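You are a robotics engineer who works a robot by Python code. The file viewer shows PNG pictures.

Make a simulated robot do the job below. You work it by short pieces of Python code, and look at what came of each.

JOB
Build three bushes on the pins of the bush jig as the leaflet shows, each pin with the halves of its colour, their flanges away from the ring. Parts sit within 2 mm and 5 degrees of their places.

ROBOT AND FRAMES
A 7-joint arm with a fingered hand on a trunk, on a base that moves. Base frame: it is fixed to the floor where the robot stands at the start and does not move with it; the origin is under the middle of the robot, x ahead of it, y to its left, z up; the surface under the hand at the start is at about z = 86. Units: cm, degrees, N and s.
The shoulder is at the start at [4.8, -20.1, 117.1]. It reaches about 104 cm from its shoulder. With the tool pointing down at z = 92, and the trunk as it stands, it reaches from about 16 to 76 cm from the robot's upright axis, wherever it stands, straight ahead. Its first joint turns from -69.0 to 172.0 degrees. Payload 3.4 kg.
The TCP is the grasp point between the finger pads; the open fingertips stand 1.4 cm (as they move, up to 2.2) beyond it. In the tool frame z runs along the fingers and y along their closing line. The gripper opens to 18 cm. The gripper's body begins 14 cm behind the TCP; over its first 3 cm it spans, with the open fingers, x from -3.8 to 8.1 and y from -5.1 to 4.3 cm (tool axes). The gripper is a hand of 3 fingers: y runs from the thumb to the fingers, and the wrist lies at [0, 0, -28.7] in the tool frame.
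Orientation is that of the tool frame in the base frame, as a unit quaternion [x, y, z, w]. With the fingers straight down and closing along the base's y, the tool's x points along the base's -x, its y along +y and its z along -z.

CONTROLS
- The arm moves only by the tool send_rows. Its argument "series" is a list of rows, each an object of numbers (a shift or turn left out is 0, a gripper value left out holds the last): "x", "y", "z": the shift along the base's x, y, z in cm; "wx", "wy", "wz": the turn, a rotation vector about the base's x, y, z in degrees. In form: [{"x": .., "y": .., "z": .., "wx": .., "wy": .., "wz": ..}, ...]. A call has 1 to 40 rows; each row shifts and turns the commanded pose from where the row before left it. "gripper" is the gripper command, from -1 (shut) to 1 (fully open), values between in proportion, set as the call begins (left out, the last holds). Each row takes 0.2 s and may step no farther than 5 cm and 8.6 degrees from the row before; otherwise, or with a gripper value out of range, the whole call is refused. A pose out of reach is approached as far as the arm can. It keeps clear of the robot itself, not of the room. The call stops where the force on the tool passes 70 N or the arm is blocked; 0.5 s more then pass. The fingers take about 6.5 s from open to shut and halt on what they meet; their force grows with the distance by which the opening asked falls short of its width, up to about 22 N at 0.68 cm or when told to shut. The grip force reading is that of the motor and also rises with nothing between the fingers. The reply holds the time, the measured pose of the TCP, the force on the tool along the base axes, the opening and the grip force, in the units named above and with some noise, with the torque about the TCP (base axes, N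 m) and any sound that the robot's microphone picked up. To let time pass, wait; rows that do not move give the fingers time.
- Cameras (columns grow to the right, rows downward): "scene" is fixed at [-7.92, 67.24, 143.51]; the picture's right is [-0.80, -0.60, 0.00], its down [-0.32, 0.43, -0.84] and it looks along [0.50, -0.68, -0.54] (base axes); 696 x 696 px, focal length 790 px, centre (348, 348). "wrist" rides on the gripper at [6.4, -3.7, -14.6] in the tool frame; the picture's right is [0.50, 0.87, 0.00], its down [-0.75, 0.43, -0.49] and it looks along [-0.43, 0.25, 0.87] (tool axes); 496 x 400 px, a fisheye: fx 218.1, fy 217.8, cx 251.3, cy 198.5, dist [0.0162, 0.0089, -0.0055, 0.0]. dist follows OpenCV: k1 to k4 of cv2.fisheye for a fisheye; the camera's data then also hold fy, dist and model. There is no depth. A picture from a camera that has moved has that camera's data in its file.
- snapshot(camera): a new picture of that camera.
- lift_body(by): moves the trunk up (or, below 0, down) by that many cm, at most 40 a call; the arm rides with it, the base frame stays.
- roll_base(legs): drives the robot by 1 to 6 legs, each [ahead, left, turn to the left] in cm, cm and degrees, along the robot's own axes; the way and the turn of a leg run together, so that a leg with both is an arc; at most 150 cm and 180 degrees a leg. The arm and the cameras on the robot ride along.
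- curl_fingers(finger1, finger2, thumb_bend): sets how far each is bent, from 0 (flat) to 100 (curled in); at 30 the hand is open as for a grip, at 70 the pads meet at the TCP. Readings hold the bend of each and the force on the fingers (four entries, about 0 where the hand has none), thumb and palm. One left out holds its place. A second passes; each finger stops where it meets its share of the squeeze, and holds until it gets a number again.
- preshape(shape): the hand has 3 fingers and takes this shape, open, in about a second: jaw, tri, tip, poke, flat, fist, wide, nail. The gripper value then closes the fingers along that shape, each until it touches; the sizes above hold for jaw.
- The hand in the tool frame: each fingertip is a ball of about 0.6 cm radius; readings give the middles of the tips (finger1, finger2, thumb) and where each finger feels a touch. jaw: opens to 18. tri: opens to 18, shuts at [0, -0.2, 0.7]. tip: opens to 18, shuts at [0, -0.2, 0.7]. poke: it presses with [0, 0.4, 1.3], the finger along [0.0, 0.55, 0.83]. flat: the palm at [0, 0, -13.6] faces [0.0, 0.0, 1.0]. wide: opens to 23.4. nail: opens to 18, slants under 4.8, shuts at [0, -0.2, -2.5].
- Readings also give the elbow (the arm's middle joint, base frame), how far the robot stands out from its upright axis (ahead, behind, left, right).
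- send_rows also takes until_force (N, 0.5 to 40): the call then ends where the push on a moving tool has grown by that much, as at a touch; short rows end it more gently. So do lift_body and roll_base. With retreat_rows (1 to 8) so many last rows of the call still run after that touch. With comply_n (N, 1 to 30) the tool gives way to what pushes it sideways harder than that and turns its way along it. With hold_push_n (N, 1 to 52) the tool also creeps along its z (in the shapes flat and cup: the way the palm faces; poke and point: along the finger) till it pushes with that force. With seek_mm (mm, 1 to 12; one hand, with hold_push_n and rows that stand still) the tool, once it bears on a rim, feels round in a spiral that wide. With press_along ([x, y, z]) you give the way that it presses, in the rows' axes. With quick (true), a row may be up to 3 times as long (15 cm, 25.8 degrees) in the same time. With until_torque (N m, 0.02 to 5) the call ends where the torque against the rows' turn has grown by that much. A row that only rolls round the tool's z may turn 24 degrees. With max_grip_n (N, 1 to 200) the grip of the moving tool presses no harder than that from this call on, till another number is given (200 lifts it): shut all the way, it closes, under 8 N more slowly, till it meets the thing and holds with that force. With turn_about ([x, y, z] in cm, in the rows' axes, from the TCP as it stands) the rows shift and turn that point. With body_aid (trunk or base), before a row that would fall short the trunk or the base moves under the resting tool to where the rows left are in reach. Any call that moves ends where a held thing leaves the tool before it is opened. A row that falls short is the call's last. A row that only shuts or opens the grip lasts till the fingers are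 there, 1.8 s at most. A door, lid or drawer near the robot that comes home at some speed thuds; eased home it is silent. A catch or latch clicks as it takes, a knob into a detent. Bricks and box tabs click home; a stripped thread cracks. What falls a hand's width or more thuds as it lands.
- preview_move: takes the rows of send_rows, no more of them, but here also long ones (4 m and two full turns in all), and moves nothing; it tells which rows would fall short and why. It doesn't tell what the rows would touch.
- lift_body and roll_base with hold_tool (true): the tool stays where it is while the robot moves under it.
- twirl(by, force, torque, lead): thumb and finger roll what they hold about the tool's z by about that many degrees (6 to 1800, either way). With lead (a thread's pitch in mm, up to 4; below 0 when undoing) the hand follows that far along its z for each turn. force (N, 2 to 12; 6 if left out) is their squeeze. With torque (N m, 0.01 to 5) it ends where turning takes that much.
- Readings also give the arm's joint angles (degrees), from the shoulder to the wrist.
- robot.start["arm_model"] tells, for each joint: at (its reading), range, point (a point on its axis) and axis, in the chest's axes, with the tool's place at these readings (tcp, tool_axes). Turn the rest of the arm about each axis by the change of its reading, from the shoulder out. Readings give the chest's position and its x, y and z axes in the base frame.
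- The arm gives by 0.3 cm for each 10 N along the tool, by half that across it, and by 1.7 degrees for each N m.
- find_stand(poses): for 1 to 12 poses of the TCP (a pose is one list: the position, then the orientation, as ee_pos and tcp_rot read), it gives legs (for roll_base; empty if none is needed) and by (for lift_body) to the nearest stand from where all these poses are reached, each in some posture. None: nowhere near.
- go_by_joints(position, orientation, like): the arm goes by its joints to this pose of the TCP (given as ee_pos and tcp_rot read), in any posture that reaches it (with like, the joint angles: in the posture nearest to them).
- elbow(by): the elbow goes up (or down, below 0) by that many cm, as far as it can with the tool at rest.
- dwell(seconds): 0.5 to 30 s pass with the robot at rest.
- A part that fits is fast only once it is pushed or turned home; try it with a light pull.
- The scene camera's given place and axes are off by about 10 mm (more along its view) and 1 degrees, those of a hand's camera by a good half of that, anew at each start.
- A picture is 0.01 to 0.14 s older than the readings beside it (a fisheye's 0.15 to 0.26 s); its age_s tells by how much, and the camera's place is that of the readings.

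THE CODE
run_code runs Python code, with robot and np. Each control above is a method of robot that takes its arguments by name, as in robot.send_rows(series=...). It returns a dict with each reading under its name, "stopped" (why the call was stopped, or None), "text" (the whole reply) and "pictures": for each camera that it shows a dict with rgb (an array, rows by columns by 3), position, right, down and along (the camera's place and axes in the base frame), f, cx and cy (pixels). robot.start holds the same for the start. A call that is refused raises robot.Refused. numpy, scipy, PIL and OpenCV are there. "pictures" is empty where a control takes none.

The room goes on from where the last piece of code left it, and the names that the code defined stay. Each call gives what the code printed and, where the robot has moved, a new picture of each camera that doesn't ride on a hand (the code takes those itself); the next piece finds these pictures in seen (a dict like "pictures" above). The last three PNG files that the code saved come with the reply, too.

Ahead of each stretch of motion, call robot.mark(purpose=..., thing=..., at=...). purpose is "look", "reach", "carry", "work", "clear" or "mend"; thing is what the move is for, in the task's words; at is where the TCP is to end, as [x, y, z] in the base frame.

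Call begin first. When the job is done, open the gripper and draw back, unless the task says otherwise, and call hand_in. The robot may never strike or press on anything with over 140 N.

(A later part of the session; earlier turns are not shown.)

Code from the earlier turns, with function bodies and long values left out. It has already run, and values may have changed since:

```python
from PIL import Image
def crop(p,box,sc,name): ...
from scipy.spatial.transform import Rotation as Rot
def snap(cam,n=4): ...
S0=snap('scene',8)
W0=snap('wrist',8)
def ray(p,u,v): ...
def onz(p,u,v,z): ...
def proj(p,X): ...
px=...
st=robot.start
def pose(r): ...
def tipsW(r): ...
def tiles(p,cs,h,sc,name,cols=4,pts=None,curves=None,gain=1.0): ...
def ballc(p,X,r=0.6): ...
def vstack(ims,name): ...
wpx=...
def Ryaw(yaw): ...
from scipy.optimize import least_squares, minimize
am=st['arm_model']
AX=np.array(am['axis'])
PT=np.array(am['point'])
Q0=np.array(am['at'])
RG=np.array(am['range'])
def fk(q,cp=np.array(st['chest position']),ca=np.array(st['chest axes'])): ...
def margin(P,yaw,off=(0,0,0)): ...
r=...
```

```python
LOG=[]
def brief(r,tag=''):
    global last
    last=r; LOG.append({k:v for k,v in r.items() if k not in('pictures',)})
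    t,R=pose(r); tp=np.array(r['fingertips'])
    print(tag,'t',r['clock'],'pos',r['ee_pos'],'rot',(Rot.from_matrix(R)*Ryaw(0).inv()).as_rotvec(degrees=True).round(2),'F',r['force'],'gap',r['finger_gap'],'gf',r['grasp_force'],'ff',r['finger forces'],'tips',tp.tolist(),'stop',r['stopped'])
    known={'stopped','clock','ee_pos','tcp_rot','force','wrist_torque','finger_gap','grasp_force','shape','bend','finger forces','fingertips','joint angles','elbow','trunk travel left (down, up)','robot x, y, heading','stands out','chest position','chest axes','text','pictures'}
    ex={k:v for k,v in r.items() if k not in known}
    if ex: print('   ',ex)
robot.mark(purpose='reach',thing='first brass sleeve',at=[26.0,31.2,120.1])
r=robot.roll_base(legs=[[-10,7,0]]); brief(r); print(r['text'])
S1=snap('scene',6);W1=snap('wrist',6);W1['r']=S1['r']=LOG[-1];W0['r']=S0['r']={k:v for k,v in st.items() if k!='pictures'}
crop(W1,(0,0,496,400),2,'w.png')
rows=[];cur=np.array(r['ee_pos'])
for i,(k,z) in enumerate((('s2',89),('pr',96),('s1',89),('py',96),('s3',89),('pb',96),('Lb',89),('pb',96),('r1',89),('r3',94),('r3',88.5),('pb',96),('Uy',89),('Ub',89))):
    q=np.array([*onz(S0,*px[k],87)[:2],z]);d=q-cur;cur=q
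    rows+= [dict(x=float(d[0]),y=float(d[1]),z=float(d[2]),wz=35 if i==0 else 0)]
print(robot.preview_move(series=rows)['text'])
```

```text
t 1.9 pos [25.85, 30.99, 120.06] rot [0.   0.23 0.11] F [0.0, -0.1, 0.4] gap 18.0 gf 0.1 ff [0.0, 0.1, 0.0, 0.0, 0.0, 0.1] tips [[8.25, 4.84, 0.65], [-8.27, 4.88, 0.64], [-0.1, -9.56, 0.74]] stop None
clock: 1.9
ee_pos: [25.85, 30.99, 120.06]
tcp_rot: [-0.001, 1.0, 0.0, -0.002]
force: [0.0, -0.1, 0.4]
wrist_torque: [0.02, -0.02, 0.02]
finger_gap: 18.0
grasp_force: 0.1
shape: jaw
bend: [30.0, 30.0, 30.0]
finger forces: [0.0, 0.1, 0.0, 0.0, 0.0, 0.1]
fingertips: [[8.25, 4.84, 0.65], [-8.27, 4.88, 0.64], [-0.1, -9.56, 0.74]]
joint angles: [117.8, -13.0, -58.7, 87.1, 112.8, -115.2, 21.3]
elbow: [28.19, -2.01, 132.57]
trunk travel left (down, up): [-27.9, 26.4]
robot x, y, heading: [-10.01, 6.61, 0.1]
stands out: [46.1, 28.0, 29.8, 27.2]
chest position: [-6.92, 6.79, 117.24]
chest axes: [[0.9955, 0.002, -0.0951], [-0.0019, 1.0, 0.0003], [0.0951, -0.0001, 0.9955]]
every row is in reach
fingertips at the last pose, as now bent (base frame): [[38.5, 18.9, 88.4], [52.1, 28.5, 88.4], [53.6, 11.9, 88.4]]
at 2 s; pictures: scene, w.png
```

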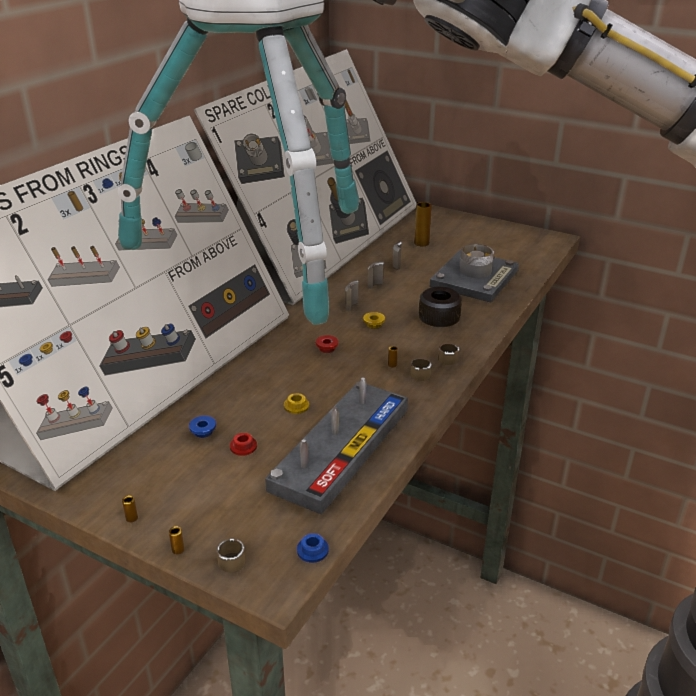

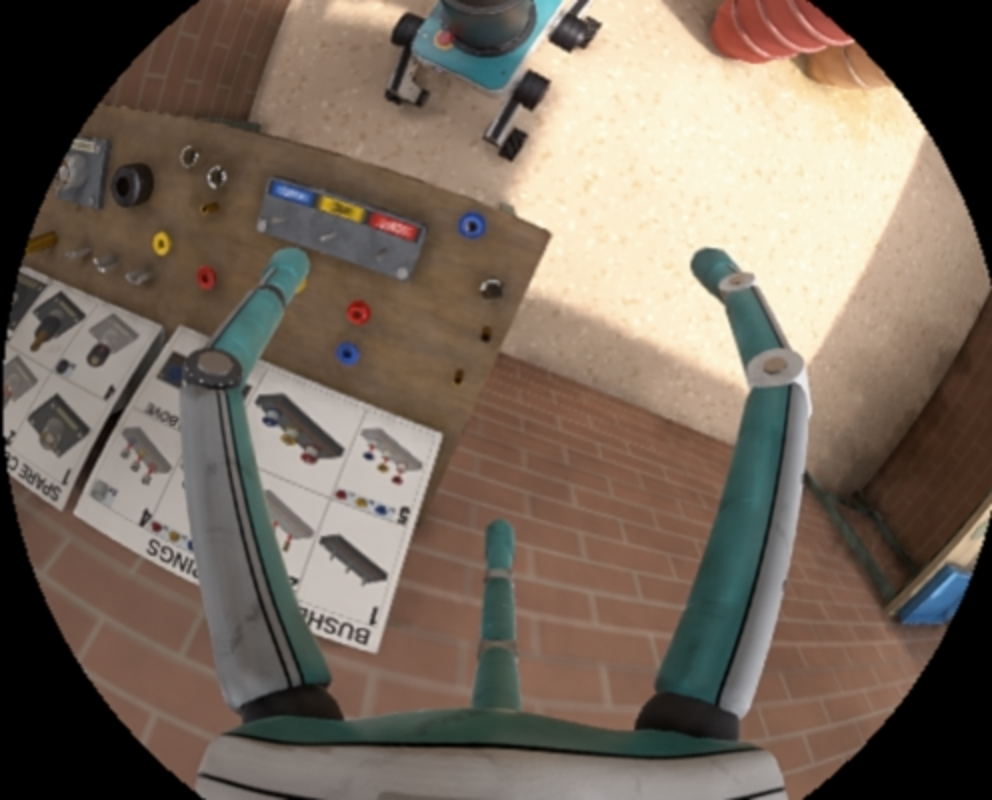

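```python
def g(gap): return float(np.clip(gap/9-1,-1,1))
def mkrows(P,dR=None,frac=None):
    D=np.diff(P,axis=0);rows=[]
    for i,d in enumerate(D):
        row=dict(x=float(d[0]),y=float(d[1]),z=float(d[2]))
        if dR is not None:
            w=dR*(frac[i+1]-frac[i]); row.update(wx=float(w[0]),wy=float(w[1]),wz=float(w[2]))
        rows.append(row)
    return rows
def ease(n):
    t=np.linspace(0,1,n+1); return 0.5-0.5*np.cos(np.pi*t)
def curve(pts,rad=2.5):
    pts=[np.array(p,float) for p in pts];out=[pts[0]]
    for i in range(1,len(pts)-1):
        a,b,c=pts[i-1:i+2];la=np.linalg.norm(b-a);lc=np.linalg.norm(c-b)
        if la<1e-6 or lc<1e-6: continue
        ra=min(rad,la*(0.5 if i>1 else 0.6));rc=min(rad,lc*(0.5 if i<len(pts)-2 else 0.6))
        p0=b+(a-b)/la*ra;p2=b+(c-b)/lc*rc
        for t in np.linspace(0,1,12): out.append((1-t)**2*p0+2*t*(1-t)*b+t*t*p2)
    out.append(pts[-1]);return np.array(out)
def plan(pts,yaw=None,n=None,speed=14.,start=None):
    t,R=pose(last)
    if start is not None: t=np.array(start,float)
    C=curve([t]+list(pts));s=np.r_[0,np.cumsum(np.linalg.norm(np.diff(C,axis=0),axis=1))]
    if n is None: n=int(np.clip(np.ceil(s[-1]/speed/0.2)+2,2,40))
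    f=ease(n);P=np.stack([np.interp(f*s[-1],s,C[:,j]) for j in range(3)],1)
    dR=None if yaw is None else (Ryaw(yaw)*Rot.from_matrix(R).inv()).as_rotvec(degrees=True)
    return mkrows(P,dR,f)
PICS={'S0':S0,'W0':W0,'S1':S1,'W1':W1};NP=[1]
def look(n=5):
    global S,W
    NP[0]+=1
    S=snap('scene',n);W=snap('wrist',n);S['r']=W['r']=LOG[-1]
    PICS['S%d'%NP[0]]=S;PICS['W%d'%NP[0]]=W;print('pics',NP[0])
tgt=[37.4,33.4,94.0]
robot.mark(purpose='reach',thing='first brass sleeve',at=[37.4,33.4,89.0])
r=robot.send_rows(series=plan([tgt],yaw=35,n=24),gripper=g(3.4));brief(r)
look();crop(W,(0,0,496,400),2.4,'w.png')
print(r['joint angles'],r['chest position'])
```

```text
t 7.5 pos [37.43, 33.4, 94.12] rot [ 0.35  0.   34.91] F [-0.7, 0.1, 0.2] gap 3.33 gf 0.0 ff [0.0, 0.0, 0.0, 0.1, 0.0, 0.0] tips [[1.98, 1.18, 0.7], [-2.05, 1.23, 0.66], [-0.06, -2.33, 0.74]] stop None
    {"joints allow a turn about the tool's z of": [220.0, -140.0]}
pics 2
[102.5, -10.5, -88.6, 86.3, 97.0, -90.4, -27.9] [-7.03, 6.77, 117.63]
at 8 s; pictures: scene, w.png
```

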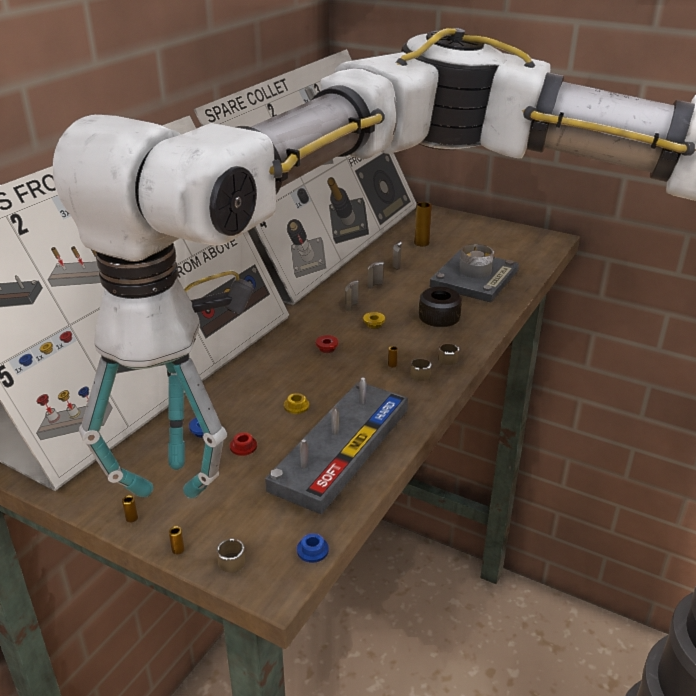

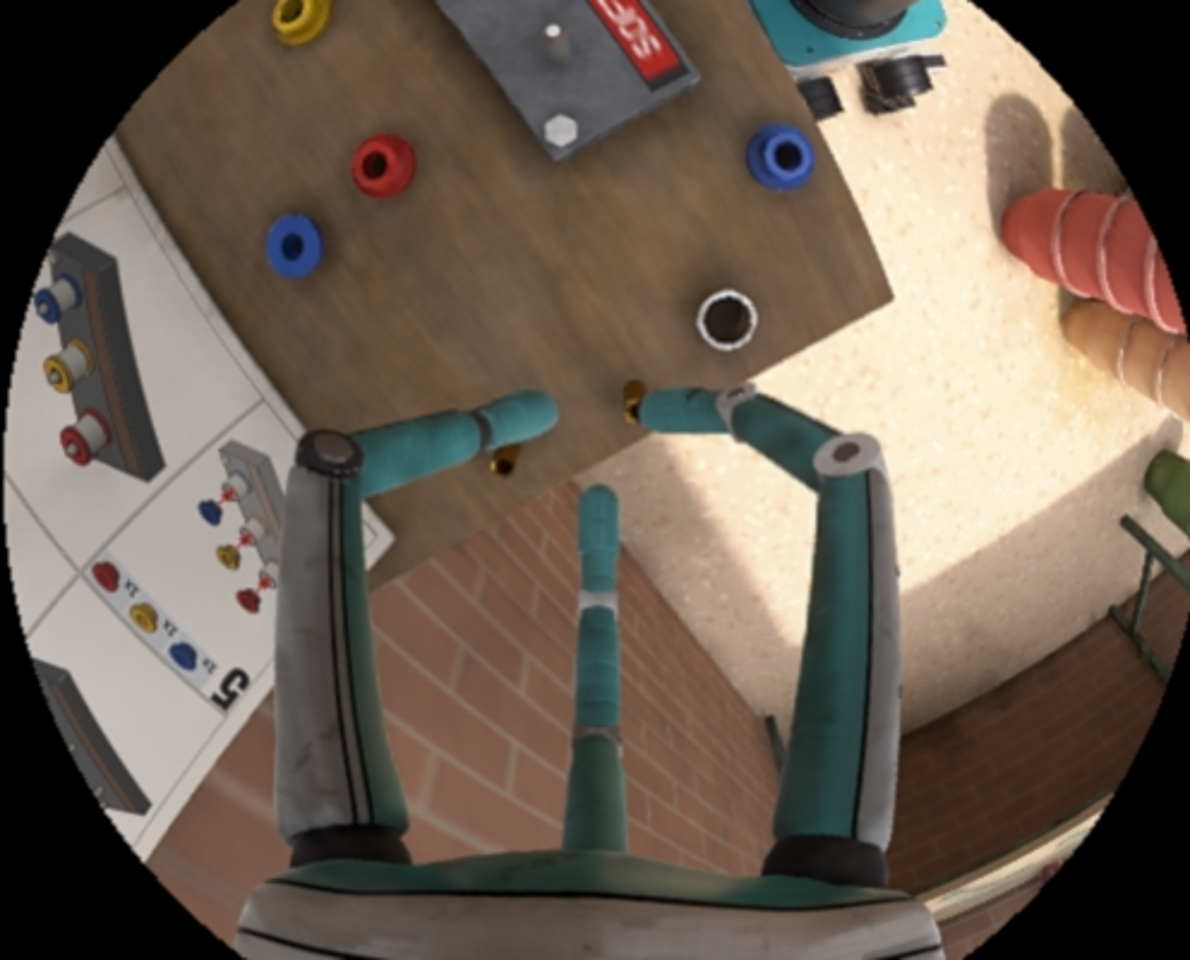

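```python
from scipy import ndimage as ndi
T=tipsW(last)
o1=tiles(S,[proj(S,T).mean(0)],50,10,None,pts=proj(S,T),curves=[ballc(S,x) for x in T],gain=1.3);o1.save('a.png')
o2=tiles(W,[proj(W,T).mean(0)],50,10,None,pts=proj(W,T),curves=[ballc(W,x) for x in T],gain=1.3);o2.save('w.png')
tiles(W,[(210,191),(264,167),(303,133),(325,65),(160,69),(123,102),(231,17),(234,54),(125,8)],18,10,'b.png',cols=3,gain=1.3)
```

```text
at 8 s; pictures: a.png, w.png, b.png
```

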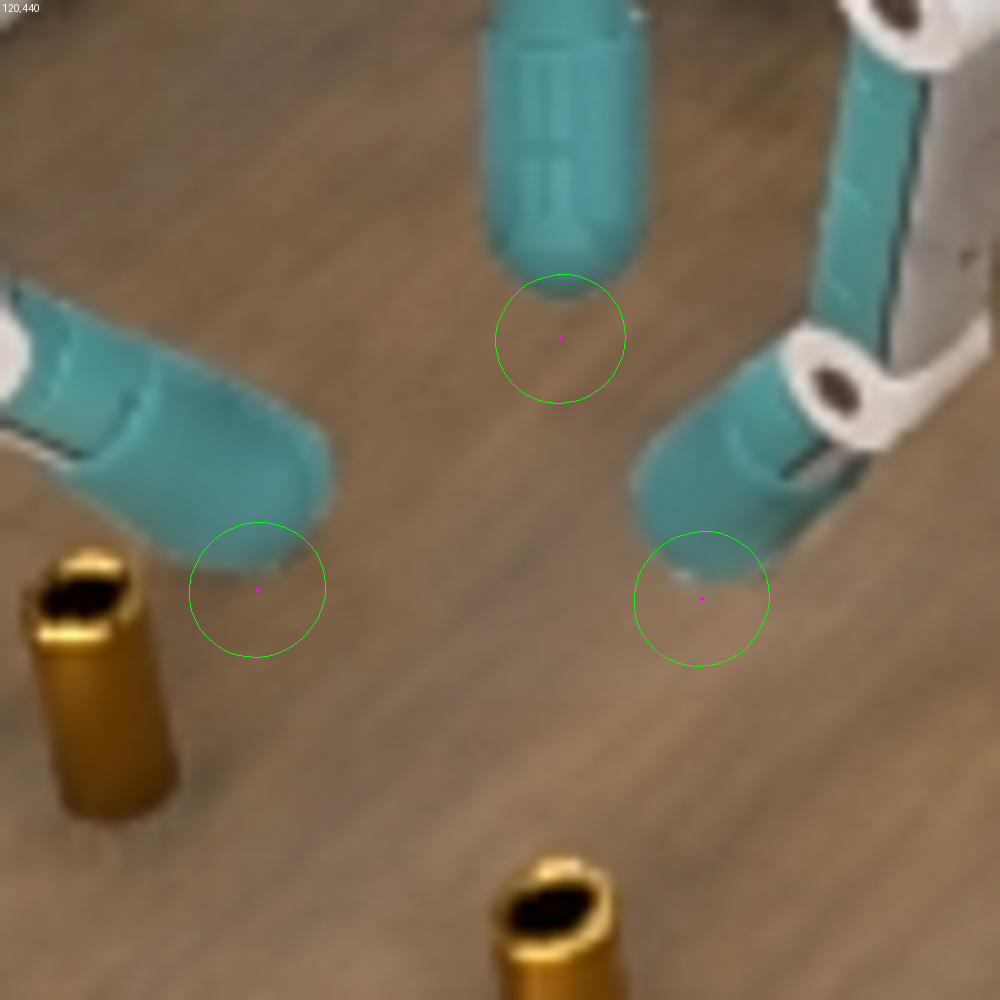

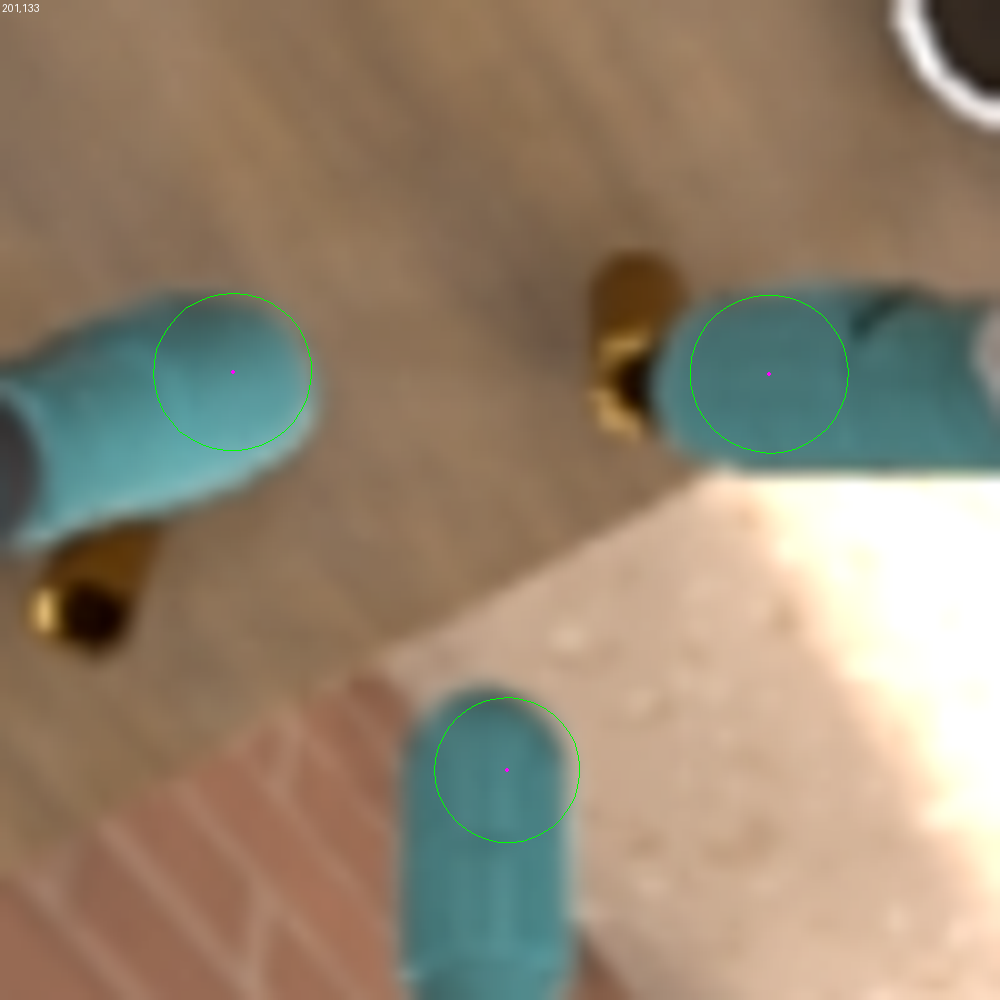

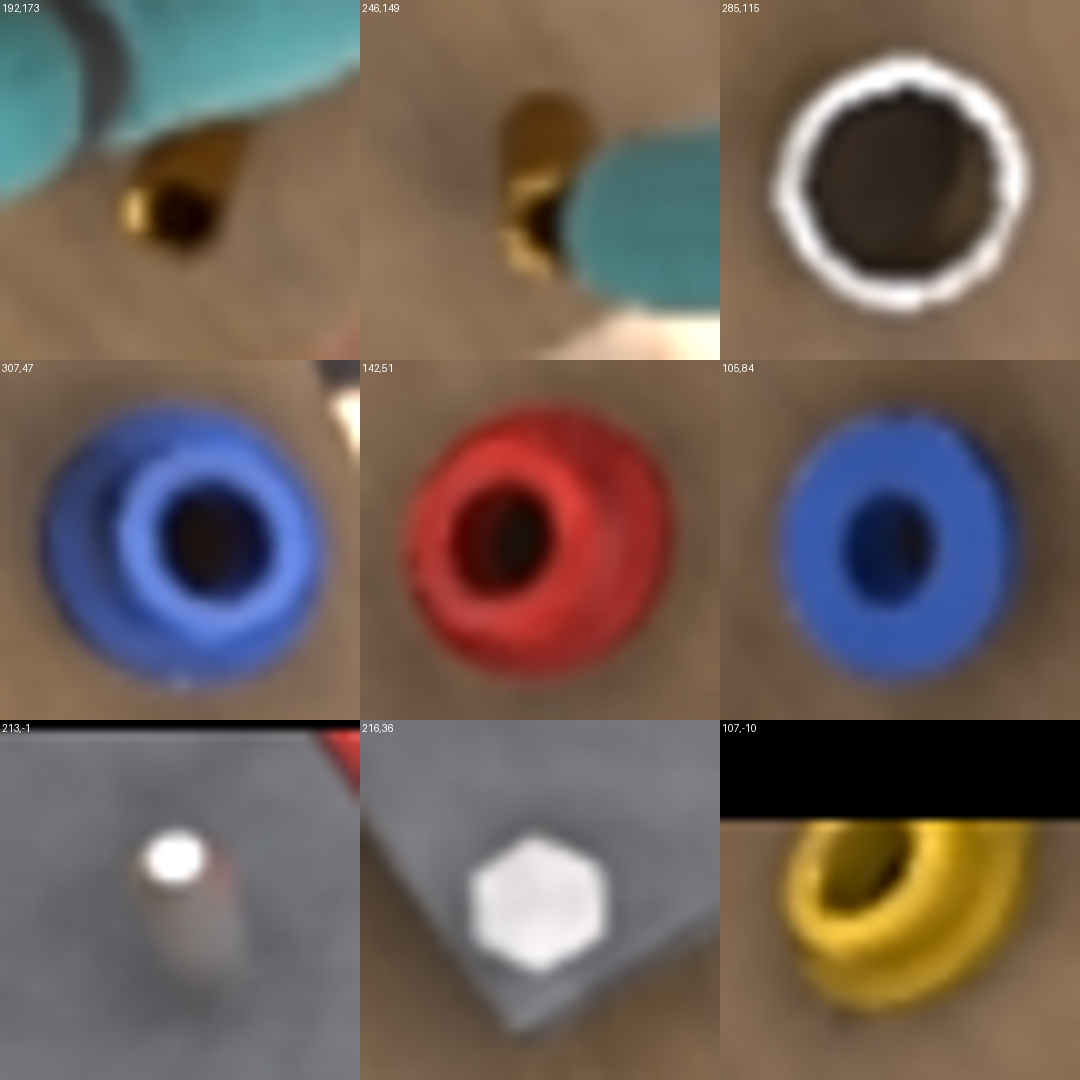

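```python
OBS=[];TOBS=[]
def tp(o,x,y,sc): return (o[0]+x/sc-.5,o[1]+y/sc-.5)
for k,uv in dict(s1=(127.75,499.1),s2=(174.83,530.45),s3=(392.5,347.9),r1=(230.36,548.8),r2=(420.9,363.5),r3=(448.5,348.2),Lr=(242.5,438.1),Ly=(295.8,397.5),Lb=(312.07,541.3),Ur=(326.5,340.6),Uy=(373.6,316.9),Ub=(202,423.36),pr=(303.36,440.2),py=(334.4,407.9),pb=(362.5,378.2)).items(): OBS.append(('S0',k,uv,0.3))
for k,(x,y) in dict(s1=(143,150),s2=(412-264,155),s3=(637-528,139),r2=(140,404-264),r3=(405-264,402-264),Lr=(656-528,403-264),Ly=(916-792,402-264),Lb=(142,665-528),Ur=(396-264,665-528),Uy=(663-528,662-528),Ub=(930-792,667-528),pr=(139,935-792)).items():
    OBS.append(('W0',k,tp((wpx[k][0]-12,wpx[k][1]-12),x,y,11),0.35))
for k,o,(x,y),sg in[('s1',(192,173),(173,215),.5),('s2',(246,149),(190,222),.6),('r1',(285,115),(181,183),.25),('Lb',(307,47),(216,180),.3),('Lr',(142,51),(140,180),.3),('Ub',(105,84),(168,188),.3),('pr',(213,-1),(175,137),.25),('Ly',(107,-10),(146,138),.6)]:
    OBS.append(('W2',k,tp(o,x,y,10),sg))
TOBS+=[('S0',0,(265.3,231.3),2),('S0',1,(113.7,179.2),2),('S0',2,(304,153.3),2),('W0',0,(354,132.3),1),('W0',1,(249.3,266),1),('W0',2,(145.2,132),1)]
TOBS+=[('S2',i,tp((120,440),*q,10),.8) for i,q in enumerate([(713,497),(250,488),(565,218)])]
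TOBS+=[('W2',i,tp((201,133),*q,10),.6) for i,q in enumerate([(740,380),(487,770),(232,383)])]
def corr(p,c,dp=np.zeros(6)):
    B=np.stack([p['right'],p['down'],p['along']],1); U,_,V=np.linalg.svd(B);B=U@V
    pos=p['position']+B@c[:3];B=B@Rot.from_rotvec(np.radians(c[3:6])).as_matrix()
    if np.any(dp):
        t=np.array(p['r']['ee_pos']);dR=Rot.from_rotvec(np.radians(dp[3:])).as_matrix();pos=t+dp[:3]+dR@(pos-t);B=dR@B
    q=dict(p);q.update(position=pos,right=B[:,0],down=B[:,1],along=B[:,2]);return q
NAMES=list(px); XY0={k:onz(S0,*px[k],87)[:2] for k in NAMES}
ZG=dict(s=0,r=1,L=2,U=2,p=3); PRI=[]; HOBS=[]; ZPRI=[]
def BA(verbose=True):
    global CS,CW,P3,DP
    ws=sorted({o[0] for o in OBS if o[0][0]=='W'})
    def unpack(x):
        P={k:np.r_[x[18+2*i:20+2*i],x[12+ZG[k[0]]]] for i,k in enumerate(NAMES)}
        b=18+2*len(NAMES);dp={w:x[b+6*i:b+6*i+6] for i,w in enumerate(ws)}
        return x[:6],x[6:12],P,dp,x[16:18]
    def res(x,lab=False):
        cs,cw,P,dp,dl=unpack(x);out=[];L=[]
        cam={'S':corr(S0,cs)};cam.update({w:corr(PICS[w],cw,dp[w]) for w in ws})
        for n,k,uv,sg in OBS: out.append((proj(cam['S' if n[0]=='S' else n],P[k])[0]-uv)/sg);L.append((n,k))
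        for n,i,uv,sg in TOBS:
            r=PICS[n]['r'];t,R=pose(r)
            if isinstance(i,int):
                q=np.array(r['fingertips'][i]);q=q+np.r_[q[:2]/np.linalg.norm(q[:2])*dl[0],dl[1]]
            else: q=np.array(i)
            out.append((proj(cam['S'] if n[0]=='S' else corr(PICS[n],cw),t+R@q)[0]-uv)/sg);L.append((n,i))
        for k,xy,sg in PRI: out.append((P[k][:2]-xy)/sg);L.append(('pri',k))
        if lab: return list(zip(L,out))
        out+=[np.array([(x[12+ZG[k]]-z)/sg]) for k,z,sg in ZPRI]
        out+=[cs/np.array([1,1,1.5,1,1,1]),cw/np.array([.5,.5,.7,.6,.6,.6]),(dl-[0.05,-0.05])/.1]+[dp[w]/np.array([.04,.04,.04,.1,.1,.1])/(2 if w=='W0' else 1) for w in ws]
        return np.concatenate(out)
    x0=np.r_[np.zeros(12),88.8,88.2,87.3,91.5,0,0,np.concatenate([XY0[k] for k in NAMES]),np.zeros(6*len(ws))]
    s=least_squares(res,x0,loss='soft_l1',f_scale=2);CS,CW,P3,DP,dl=unpack(s.x)
    sd=np.sqrt(np.diag(np.linalg.inv(s.jac.T@s.jac)))
    if verbose:
        print('CS',CS.round(2),'CW',CW.round(2),'dl',dl.round(2),'cost',round(s.cost,1),'zsd',sd[12:16].round(2))
        for i,k in enumerate(NAMES): print(k,P3[k].round(2),sd[18+2*i:20+2*i].round(2))
        print([(l,o.round(1)) for l,o in res(s.x,True) if np.abs(o).max()>1.6])
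def C(p): return corr(p,CW if p.get('model')=='fisheye' else CS)
BA()
def circ(p,c,r,z=None,n=48):
    t=np.linspace(0,2*np.pi,n);c=np.array(c,float)
    return proj(p,np.c_[c[0]+r*np.cos(t),c[1]+r*np.sin(t),np.full(n,c[2] if z is None else z)])
tiles(C(W1),[proj(C(W1),P3[k])[0] for k in NAMES],12,11,'w.png',pts=proj(C(W1),list(P3.values())),gain=1.3)
```

```text
CS [ 0.22  0.4  -0.23 -0.35 -0.18 -0.24] CW [ 0.17  0.04 -1.26 -0.08  0.02 -0.13] dl [ 0.11 -0.03] cost 15.2 zsd [0.13 0.13 0.13 0.13]
s1 [43.01 34.71 88.72] [0.07 0.06]
s2 [36.24 34.8  88.72] [0.06 0.05]
s3 [37.6  -3.51 88.72] [0.18 0.16]
r1 [31.09 32.81 87.86] [0.05 0.05]
r2 [33.47 -3.8  87.86] [0.18 0.16]
r3 [32.54 -8.92 87.86] [0.2  0.18]
Lr [41.68 19.97 87.4 ] [0.09 0.08]
Ly [41.78 10.64 87.4 ] [0.13 0.11]
Lb [25.9  27.19 87.4 ] [0.07 0.07]
Ur [46.69 -1.48 87.4 ] [0.19 0.16]
Uy [ 45.25 -10.21  87.4 ] [0.22 0.2 ]
Ub [47.13 20.81 87.4 ] [0.11 0.09]
pr [32.78 20.   91.53] [0.07 0.07]
py [33.56 13.78 91.53] [0.11 0.1 ]
pb [34.41  7.45 91.53] [0.14 0.12]
[(('W0', 1), array([ 1.6, -0.2])), (('W2', 2), array([-2.3, -0.6]))]
at 8 s; pictures: w.png
```

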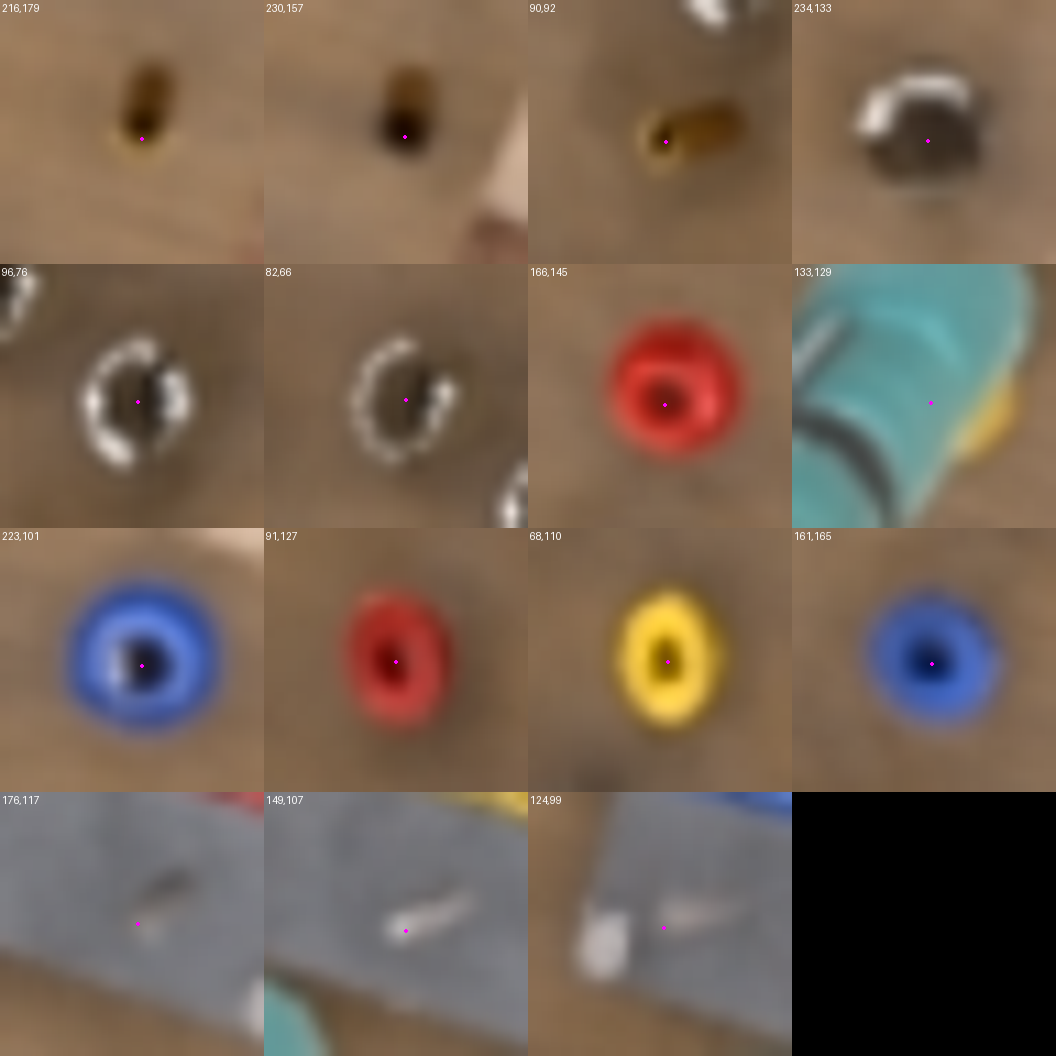

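```python
def model(k,top=None):
    c=np.array(P3[k] if top is None else top);z=c[2]
    if k[0]=='s': pr=[(.6,0),(.42,0),(.6,-HS)]
    if k[0]=='r': pr=[(1.3,0),(1.1,0),(1.3,-HR)]
    if k[0]=='L': pr=[(.62,0),(1.05,-.25),(1.05,-HH+FT),(1.5,-HH+FT),(1.5,-HH)]
    if k[0]=='U': pr=[(.62,0),(1.5,0),(1.5,-FT),(1.05,-HH+.25),(.85,-HH)]
    if k[0]=='p': pr=[(.2,0),(.4,-.6),(.4,-HP)]
    return [(c,r,z+dz) for r,dz in pr]
HS,HR,HH,FT,HP=2.6,1.9,1.3,.3,3.5
def ov(p,ks): return [circ(p,*m) for k in ks for m in model(k)]
p=C(S0);ks=['s2','r1','Lb','Ub','pr','s1']
tiles(p,[px[k] for k in ks],20,10,'a.png',cols=3,curves=ov(p,ks),gain=1.5)
p=C(W)
tiles(p,[proj(p,P3[k])[0] for k in ks],20,10,'w.png',cols=3,curves=ov(p,ks),gain=1.3)
crop(W,(0,90,130,270),6,'b.png')
```

```text
at 8 s; pictures: a.png, w.png, b.png
```

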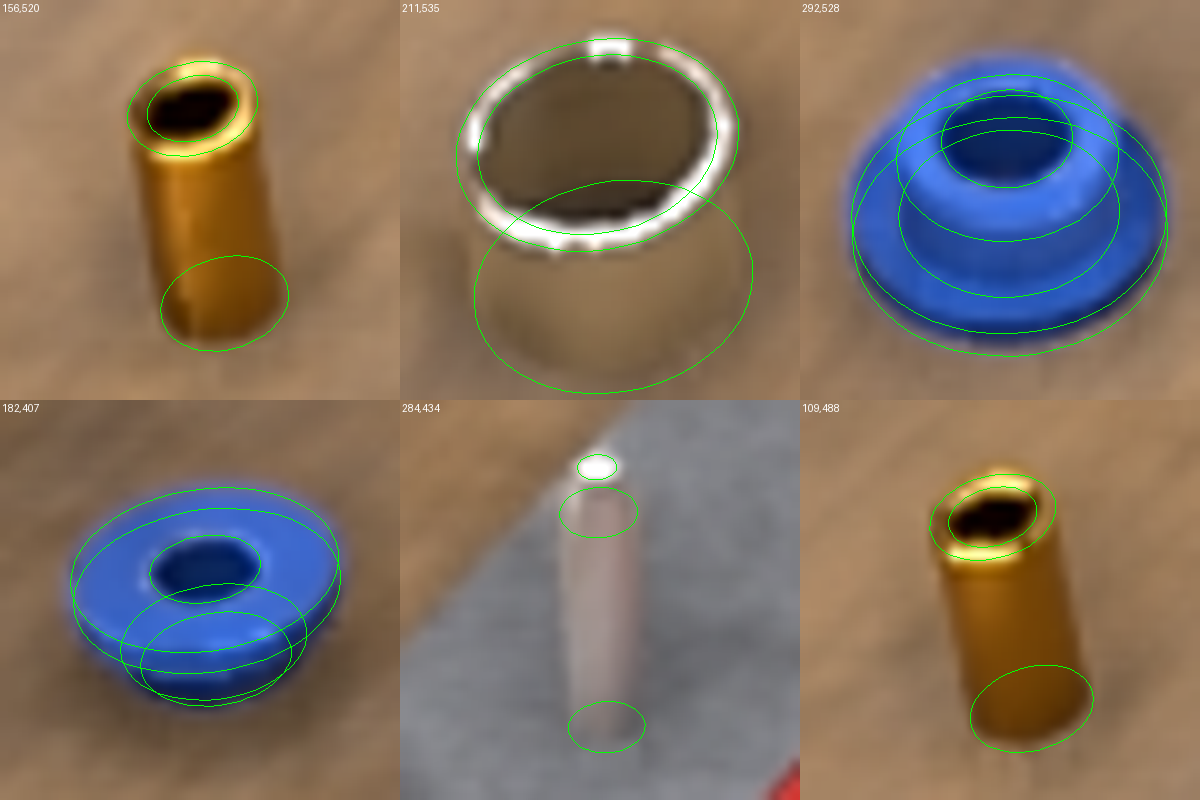

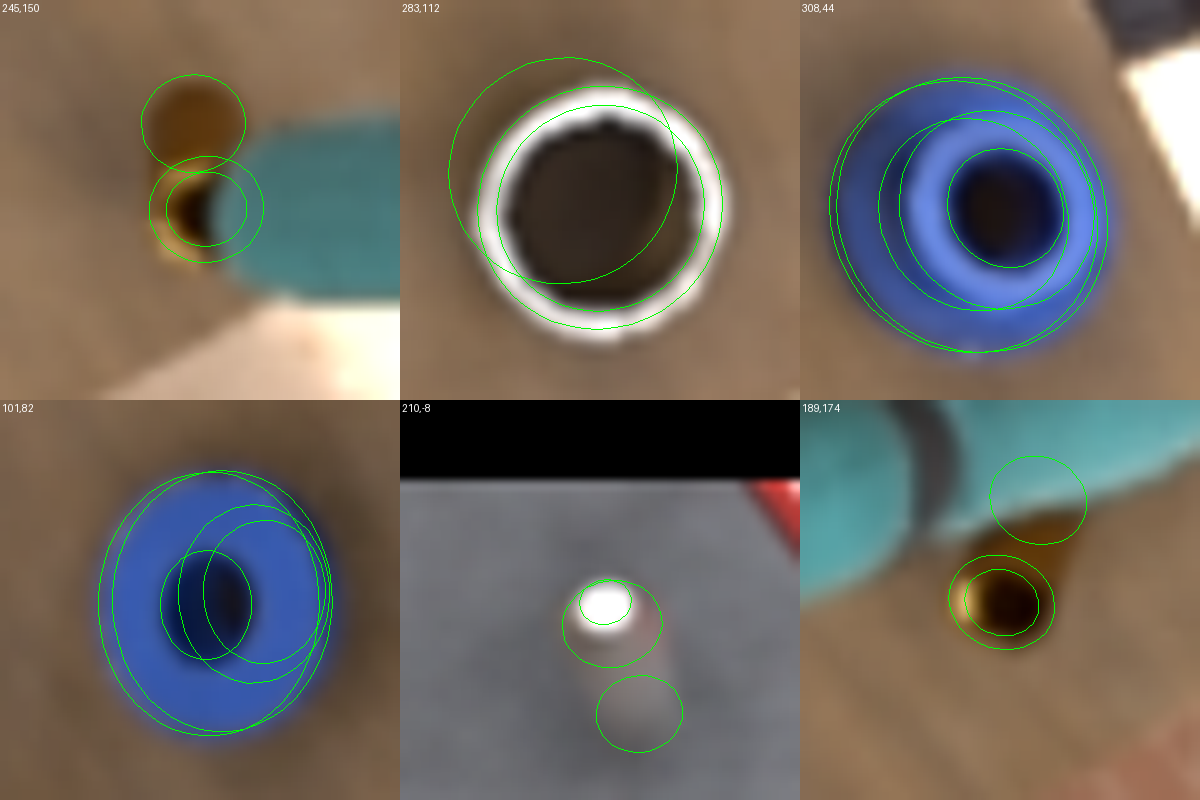

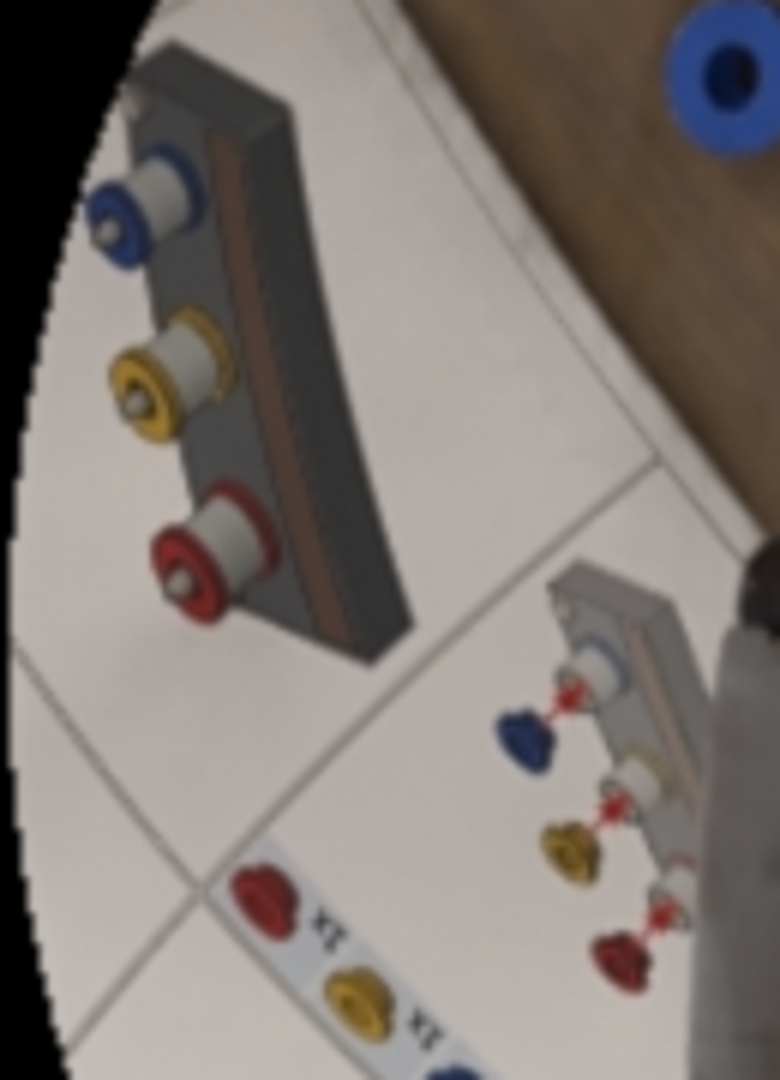

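```python
HS,HR,HH,FT,HP=2.5,1.9,1.2,.28,3.4
def go(pts,yaw=None,n=None,speed=14.,gap=None,tag='',**kw):
    if gap is not None: kw['gripper']=g(gap)
    r=robot.send_rows(series=plan(pts,yaw,n,speed),**kw);brief(r,tag);return r
def show(ks=(),h=40,sc=7,extra=(),c=None,name='a.png'):
    T=tipsW(last);ims=[]
    for p in(C(S),C(W)):
        ims.append(tiles(p,[proj(p,T.mean(0)-[0,0,1.] if c is None else c)[0]],h,sc,None,pts=proj(p,T),curves=ov(p,ks)+[circ(p,*m) for m in extra],gain=1.4))
    o=Image.new('RGB',(ims[0].width*2,ims[0].height));o.paste(ims[0],(0,0));o.paste(ims[1],(ims[0].width,0));o.save(name)
x,y,_=P3['s2']
robot.mark(purpose='reach',thing='first brass sleeve',at=[float(x),float(y),88.45])
go([[x,y,91],[x,y,88.45]],yaw=35,speed=7)
look();show(['s2'])
```

```text
t 9.3 pos [36.02, 34.92, 88.57] rot [-0.35 -0.12 35.02] F [-0.3, 0.7, 0.0] gap 3.33 gf 0.0 ff [0.1, 0.0, 0.0, 0.0, 0.0, 0.0] tips [[1.98, 1.18, 0.7], [-2.05, 1.23, 0.66], [-0.06, -2.33, 0.74]] stop None
    {"joints allow a turn about the tool's z of": [200.0, -140.0]}
pics 3
at 9 s; pictures: scene, a.png
```

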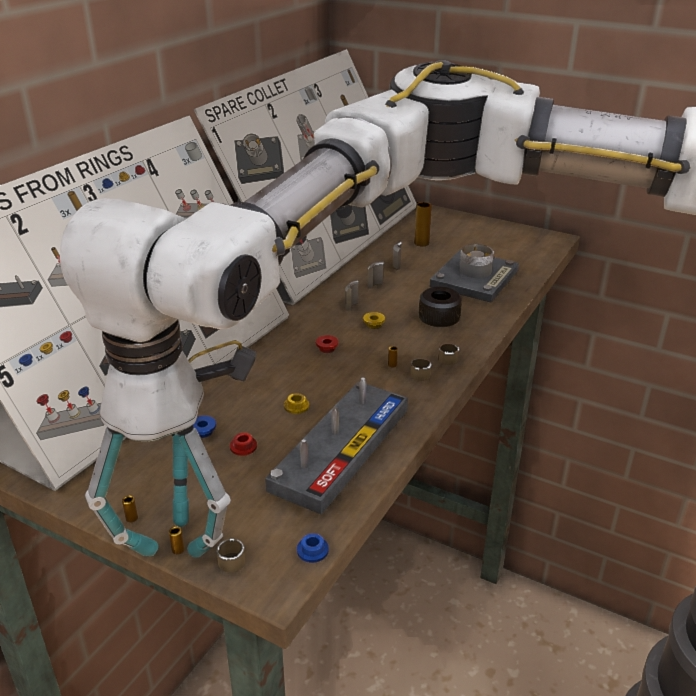

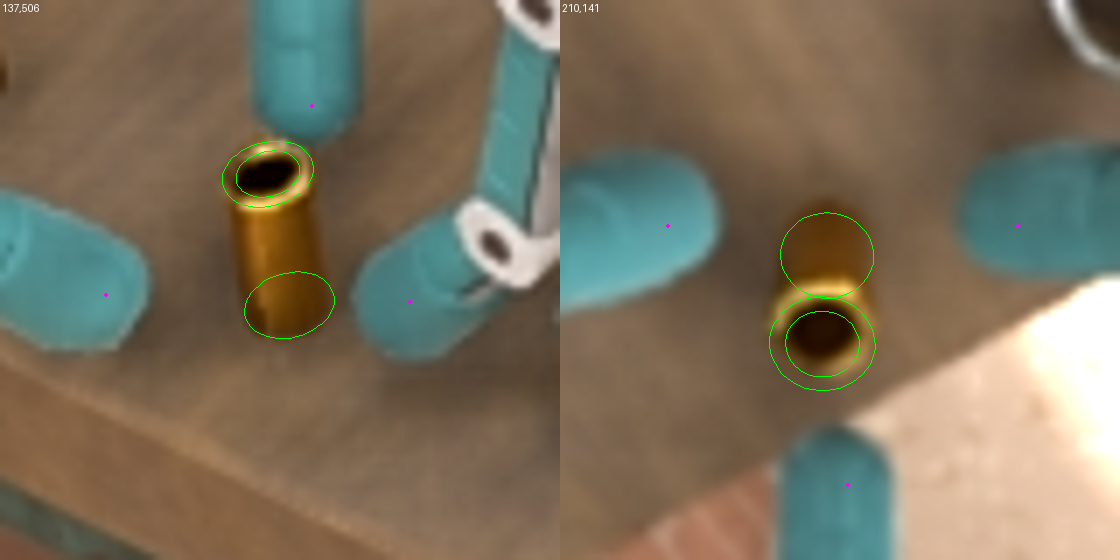

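```python
for i in range(5):
    p=robot.snapshot(camera='wrist')['pictures']['wrist'];print(p['position'],p['right'],p['along'],p['age_s'])
for n in('W0','W1','W2','W3'):
    p=PICS[n];t,R=pose(p['r']);print(n,(R.T@(p['position']-t)).round(3),(R.T@p['right']).round(4),(R.T@p['along']).round(4))
    r=p['r'];f=fk(r['joint angles'],np.array(r['chest position']),np.array(r['chest axes']));print('  fk',(f[0]-t).round(2),r['joint angles'],r['chest position'],r['robot x, y, heading'])
print(robot.preview_move(series=[dict(x=0.0)])['text'], tipsW(last).round(2))
```

```text
[ 32.9   28.27 103.06] [-0.906   0.4233 -0.0065] [ 0.2126  0.4413 -0.8718] 0.191
[ 32.9   28.27 103.06] [-0.906   0.4233 -0.0065] [ 0.2126  0.4413 -0.8718] 0.191
[ 32.9   28.27 103.06] [-0.906   0.4233 -0.0065] [ 0.2126  0.4413 -0.8718] 0.191
[ 32.9   28.27 103.06] [-0.906   0.4233 -0.0065] [ 0.2126  0.4413 -0.8718] 0.191
[ 32.9   28.27 103.06] [-0.906   0.4233 -0.0065] [ 0.2126  0.4413 -0.8718] 0.191
W0 [  6.429  -3.78  -14.617] [ 4.991e-01  8.666e-01 -6.000e-04] [-0.4279  0.2471  0.8693]
  fk [-0.27 -0.08  0.18] [117.8, -13.0, -58.8, 87.1, 112.7, -115.1, 21.3] [3.23, -0.15, 117.28] [0.05, -0.16, 0.0]
W1 [  6.366  -3.667 -14.575] [0.5003 0.8659 0.0017] [-0.429   0.246   0.8692]
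  fk [-0.32  0.09  0.23] [117.8, -13.0, -58.7, 87.1, 112.8, -115.2, 21.3] [-6.92, 6.79, 117.24] [-10.01, 6.61, 0.1]
W2 [  6.313  -3.565 -14.572] [0.5015 0.8651 0.0026] [-0.4261  0.2444  0.871 ]
  fk [-0.37  0.1   0.28] [102.5, -10.5, -88.6, 86.3, 97.0, -90.4, -27.9] [-7.03, 6.77, 117.63] [-10.01, 6.57, 0.1]
W3 [  6.37   -3.747 -14.467] [0.499  0.8666 0.001 ] [-0.4273  0.2449  0.8703]
  fk [-0.13  0.02  0.13] [99.5, -12.9, -93.2, 86.2, 94.0, -86.5, -25.9] [-6.86, 6.77, 117.16] [-10.01, 6.57, 0.1]
every row is in reach
fingertips at the last pose, as now bent (base frame): [[33.8, 34.7, 87.8], [37.1, 37.0, 87.8], [37.4, 33.0, 87.8]] [[33.72 34.75 87.86]
 [37.   37.1  87.9 ]
 [37.41 33.04 87.84]]
at 9 s; pictures: scene
```

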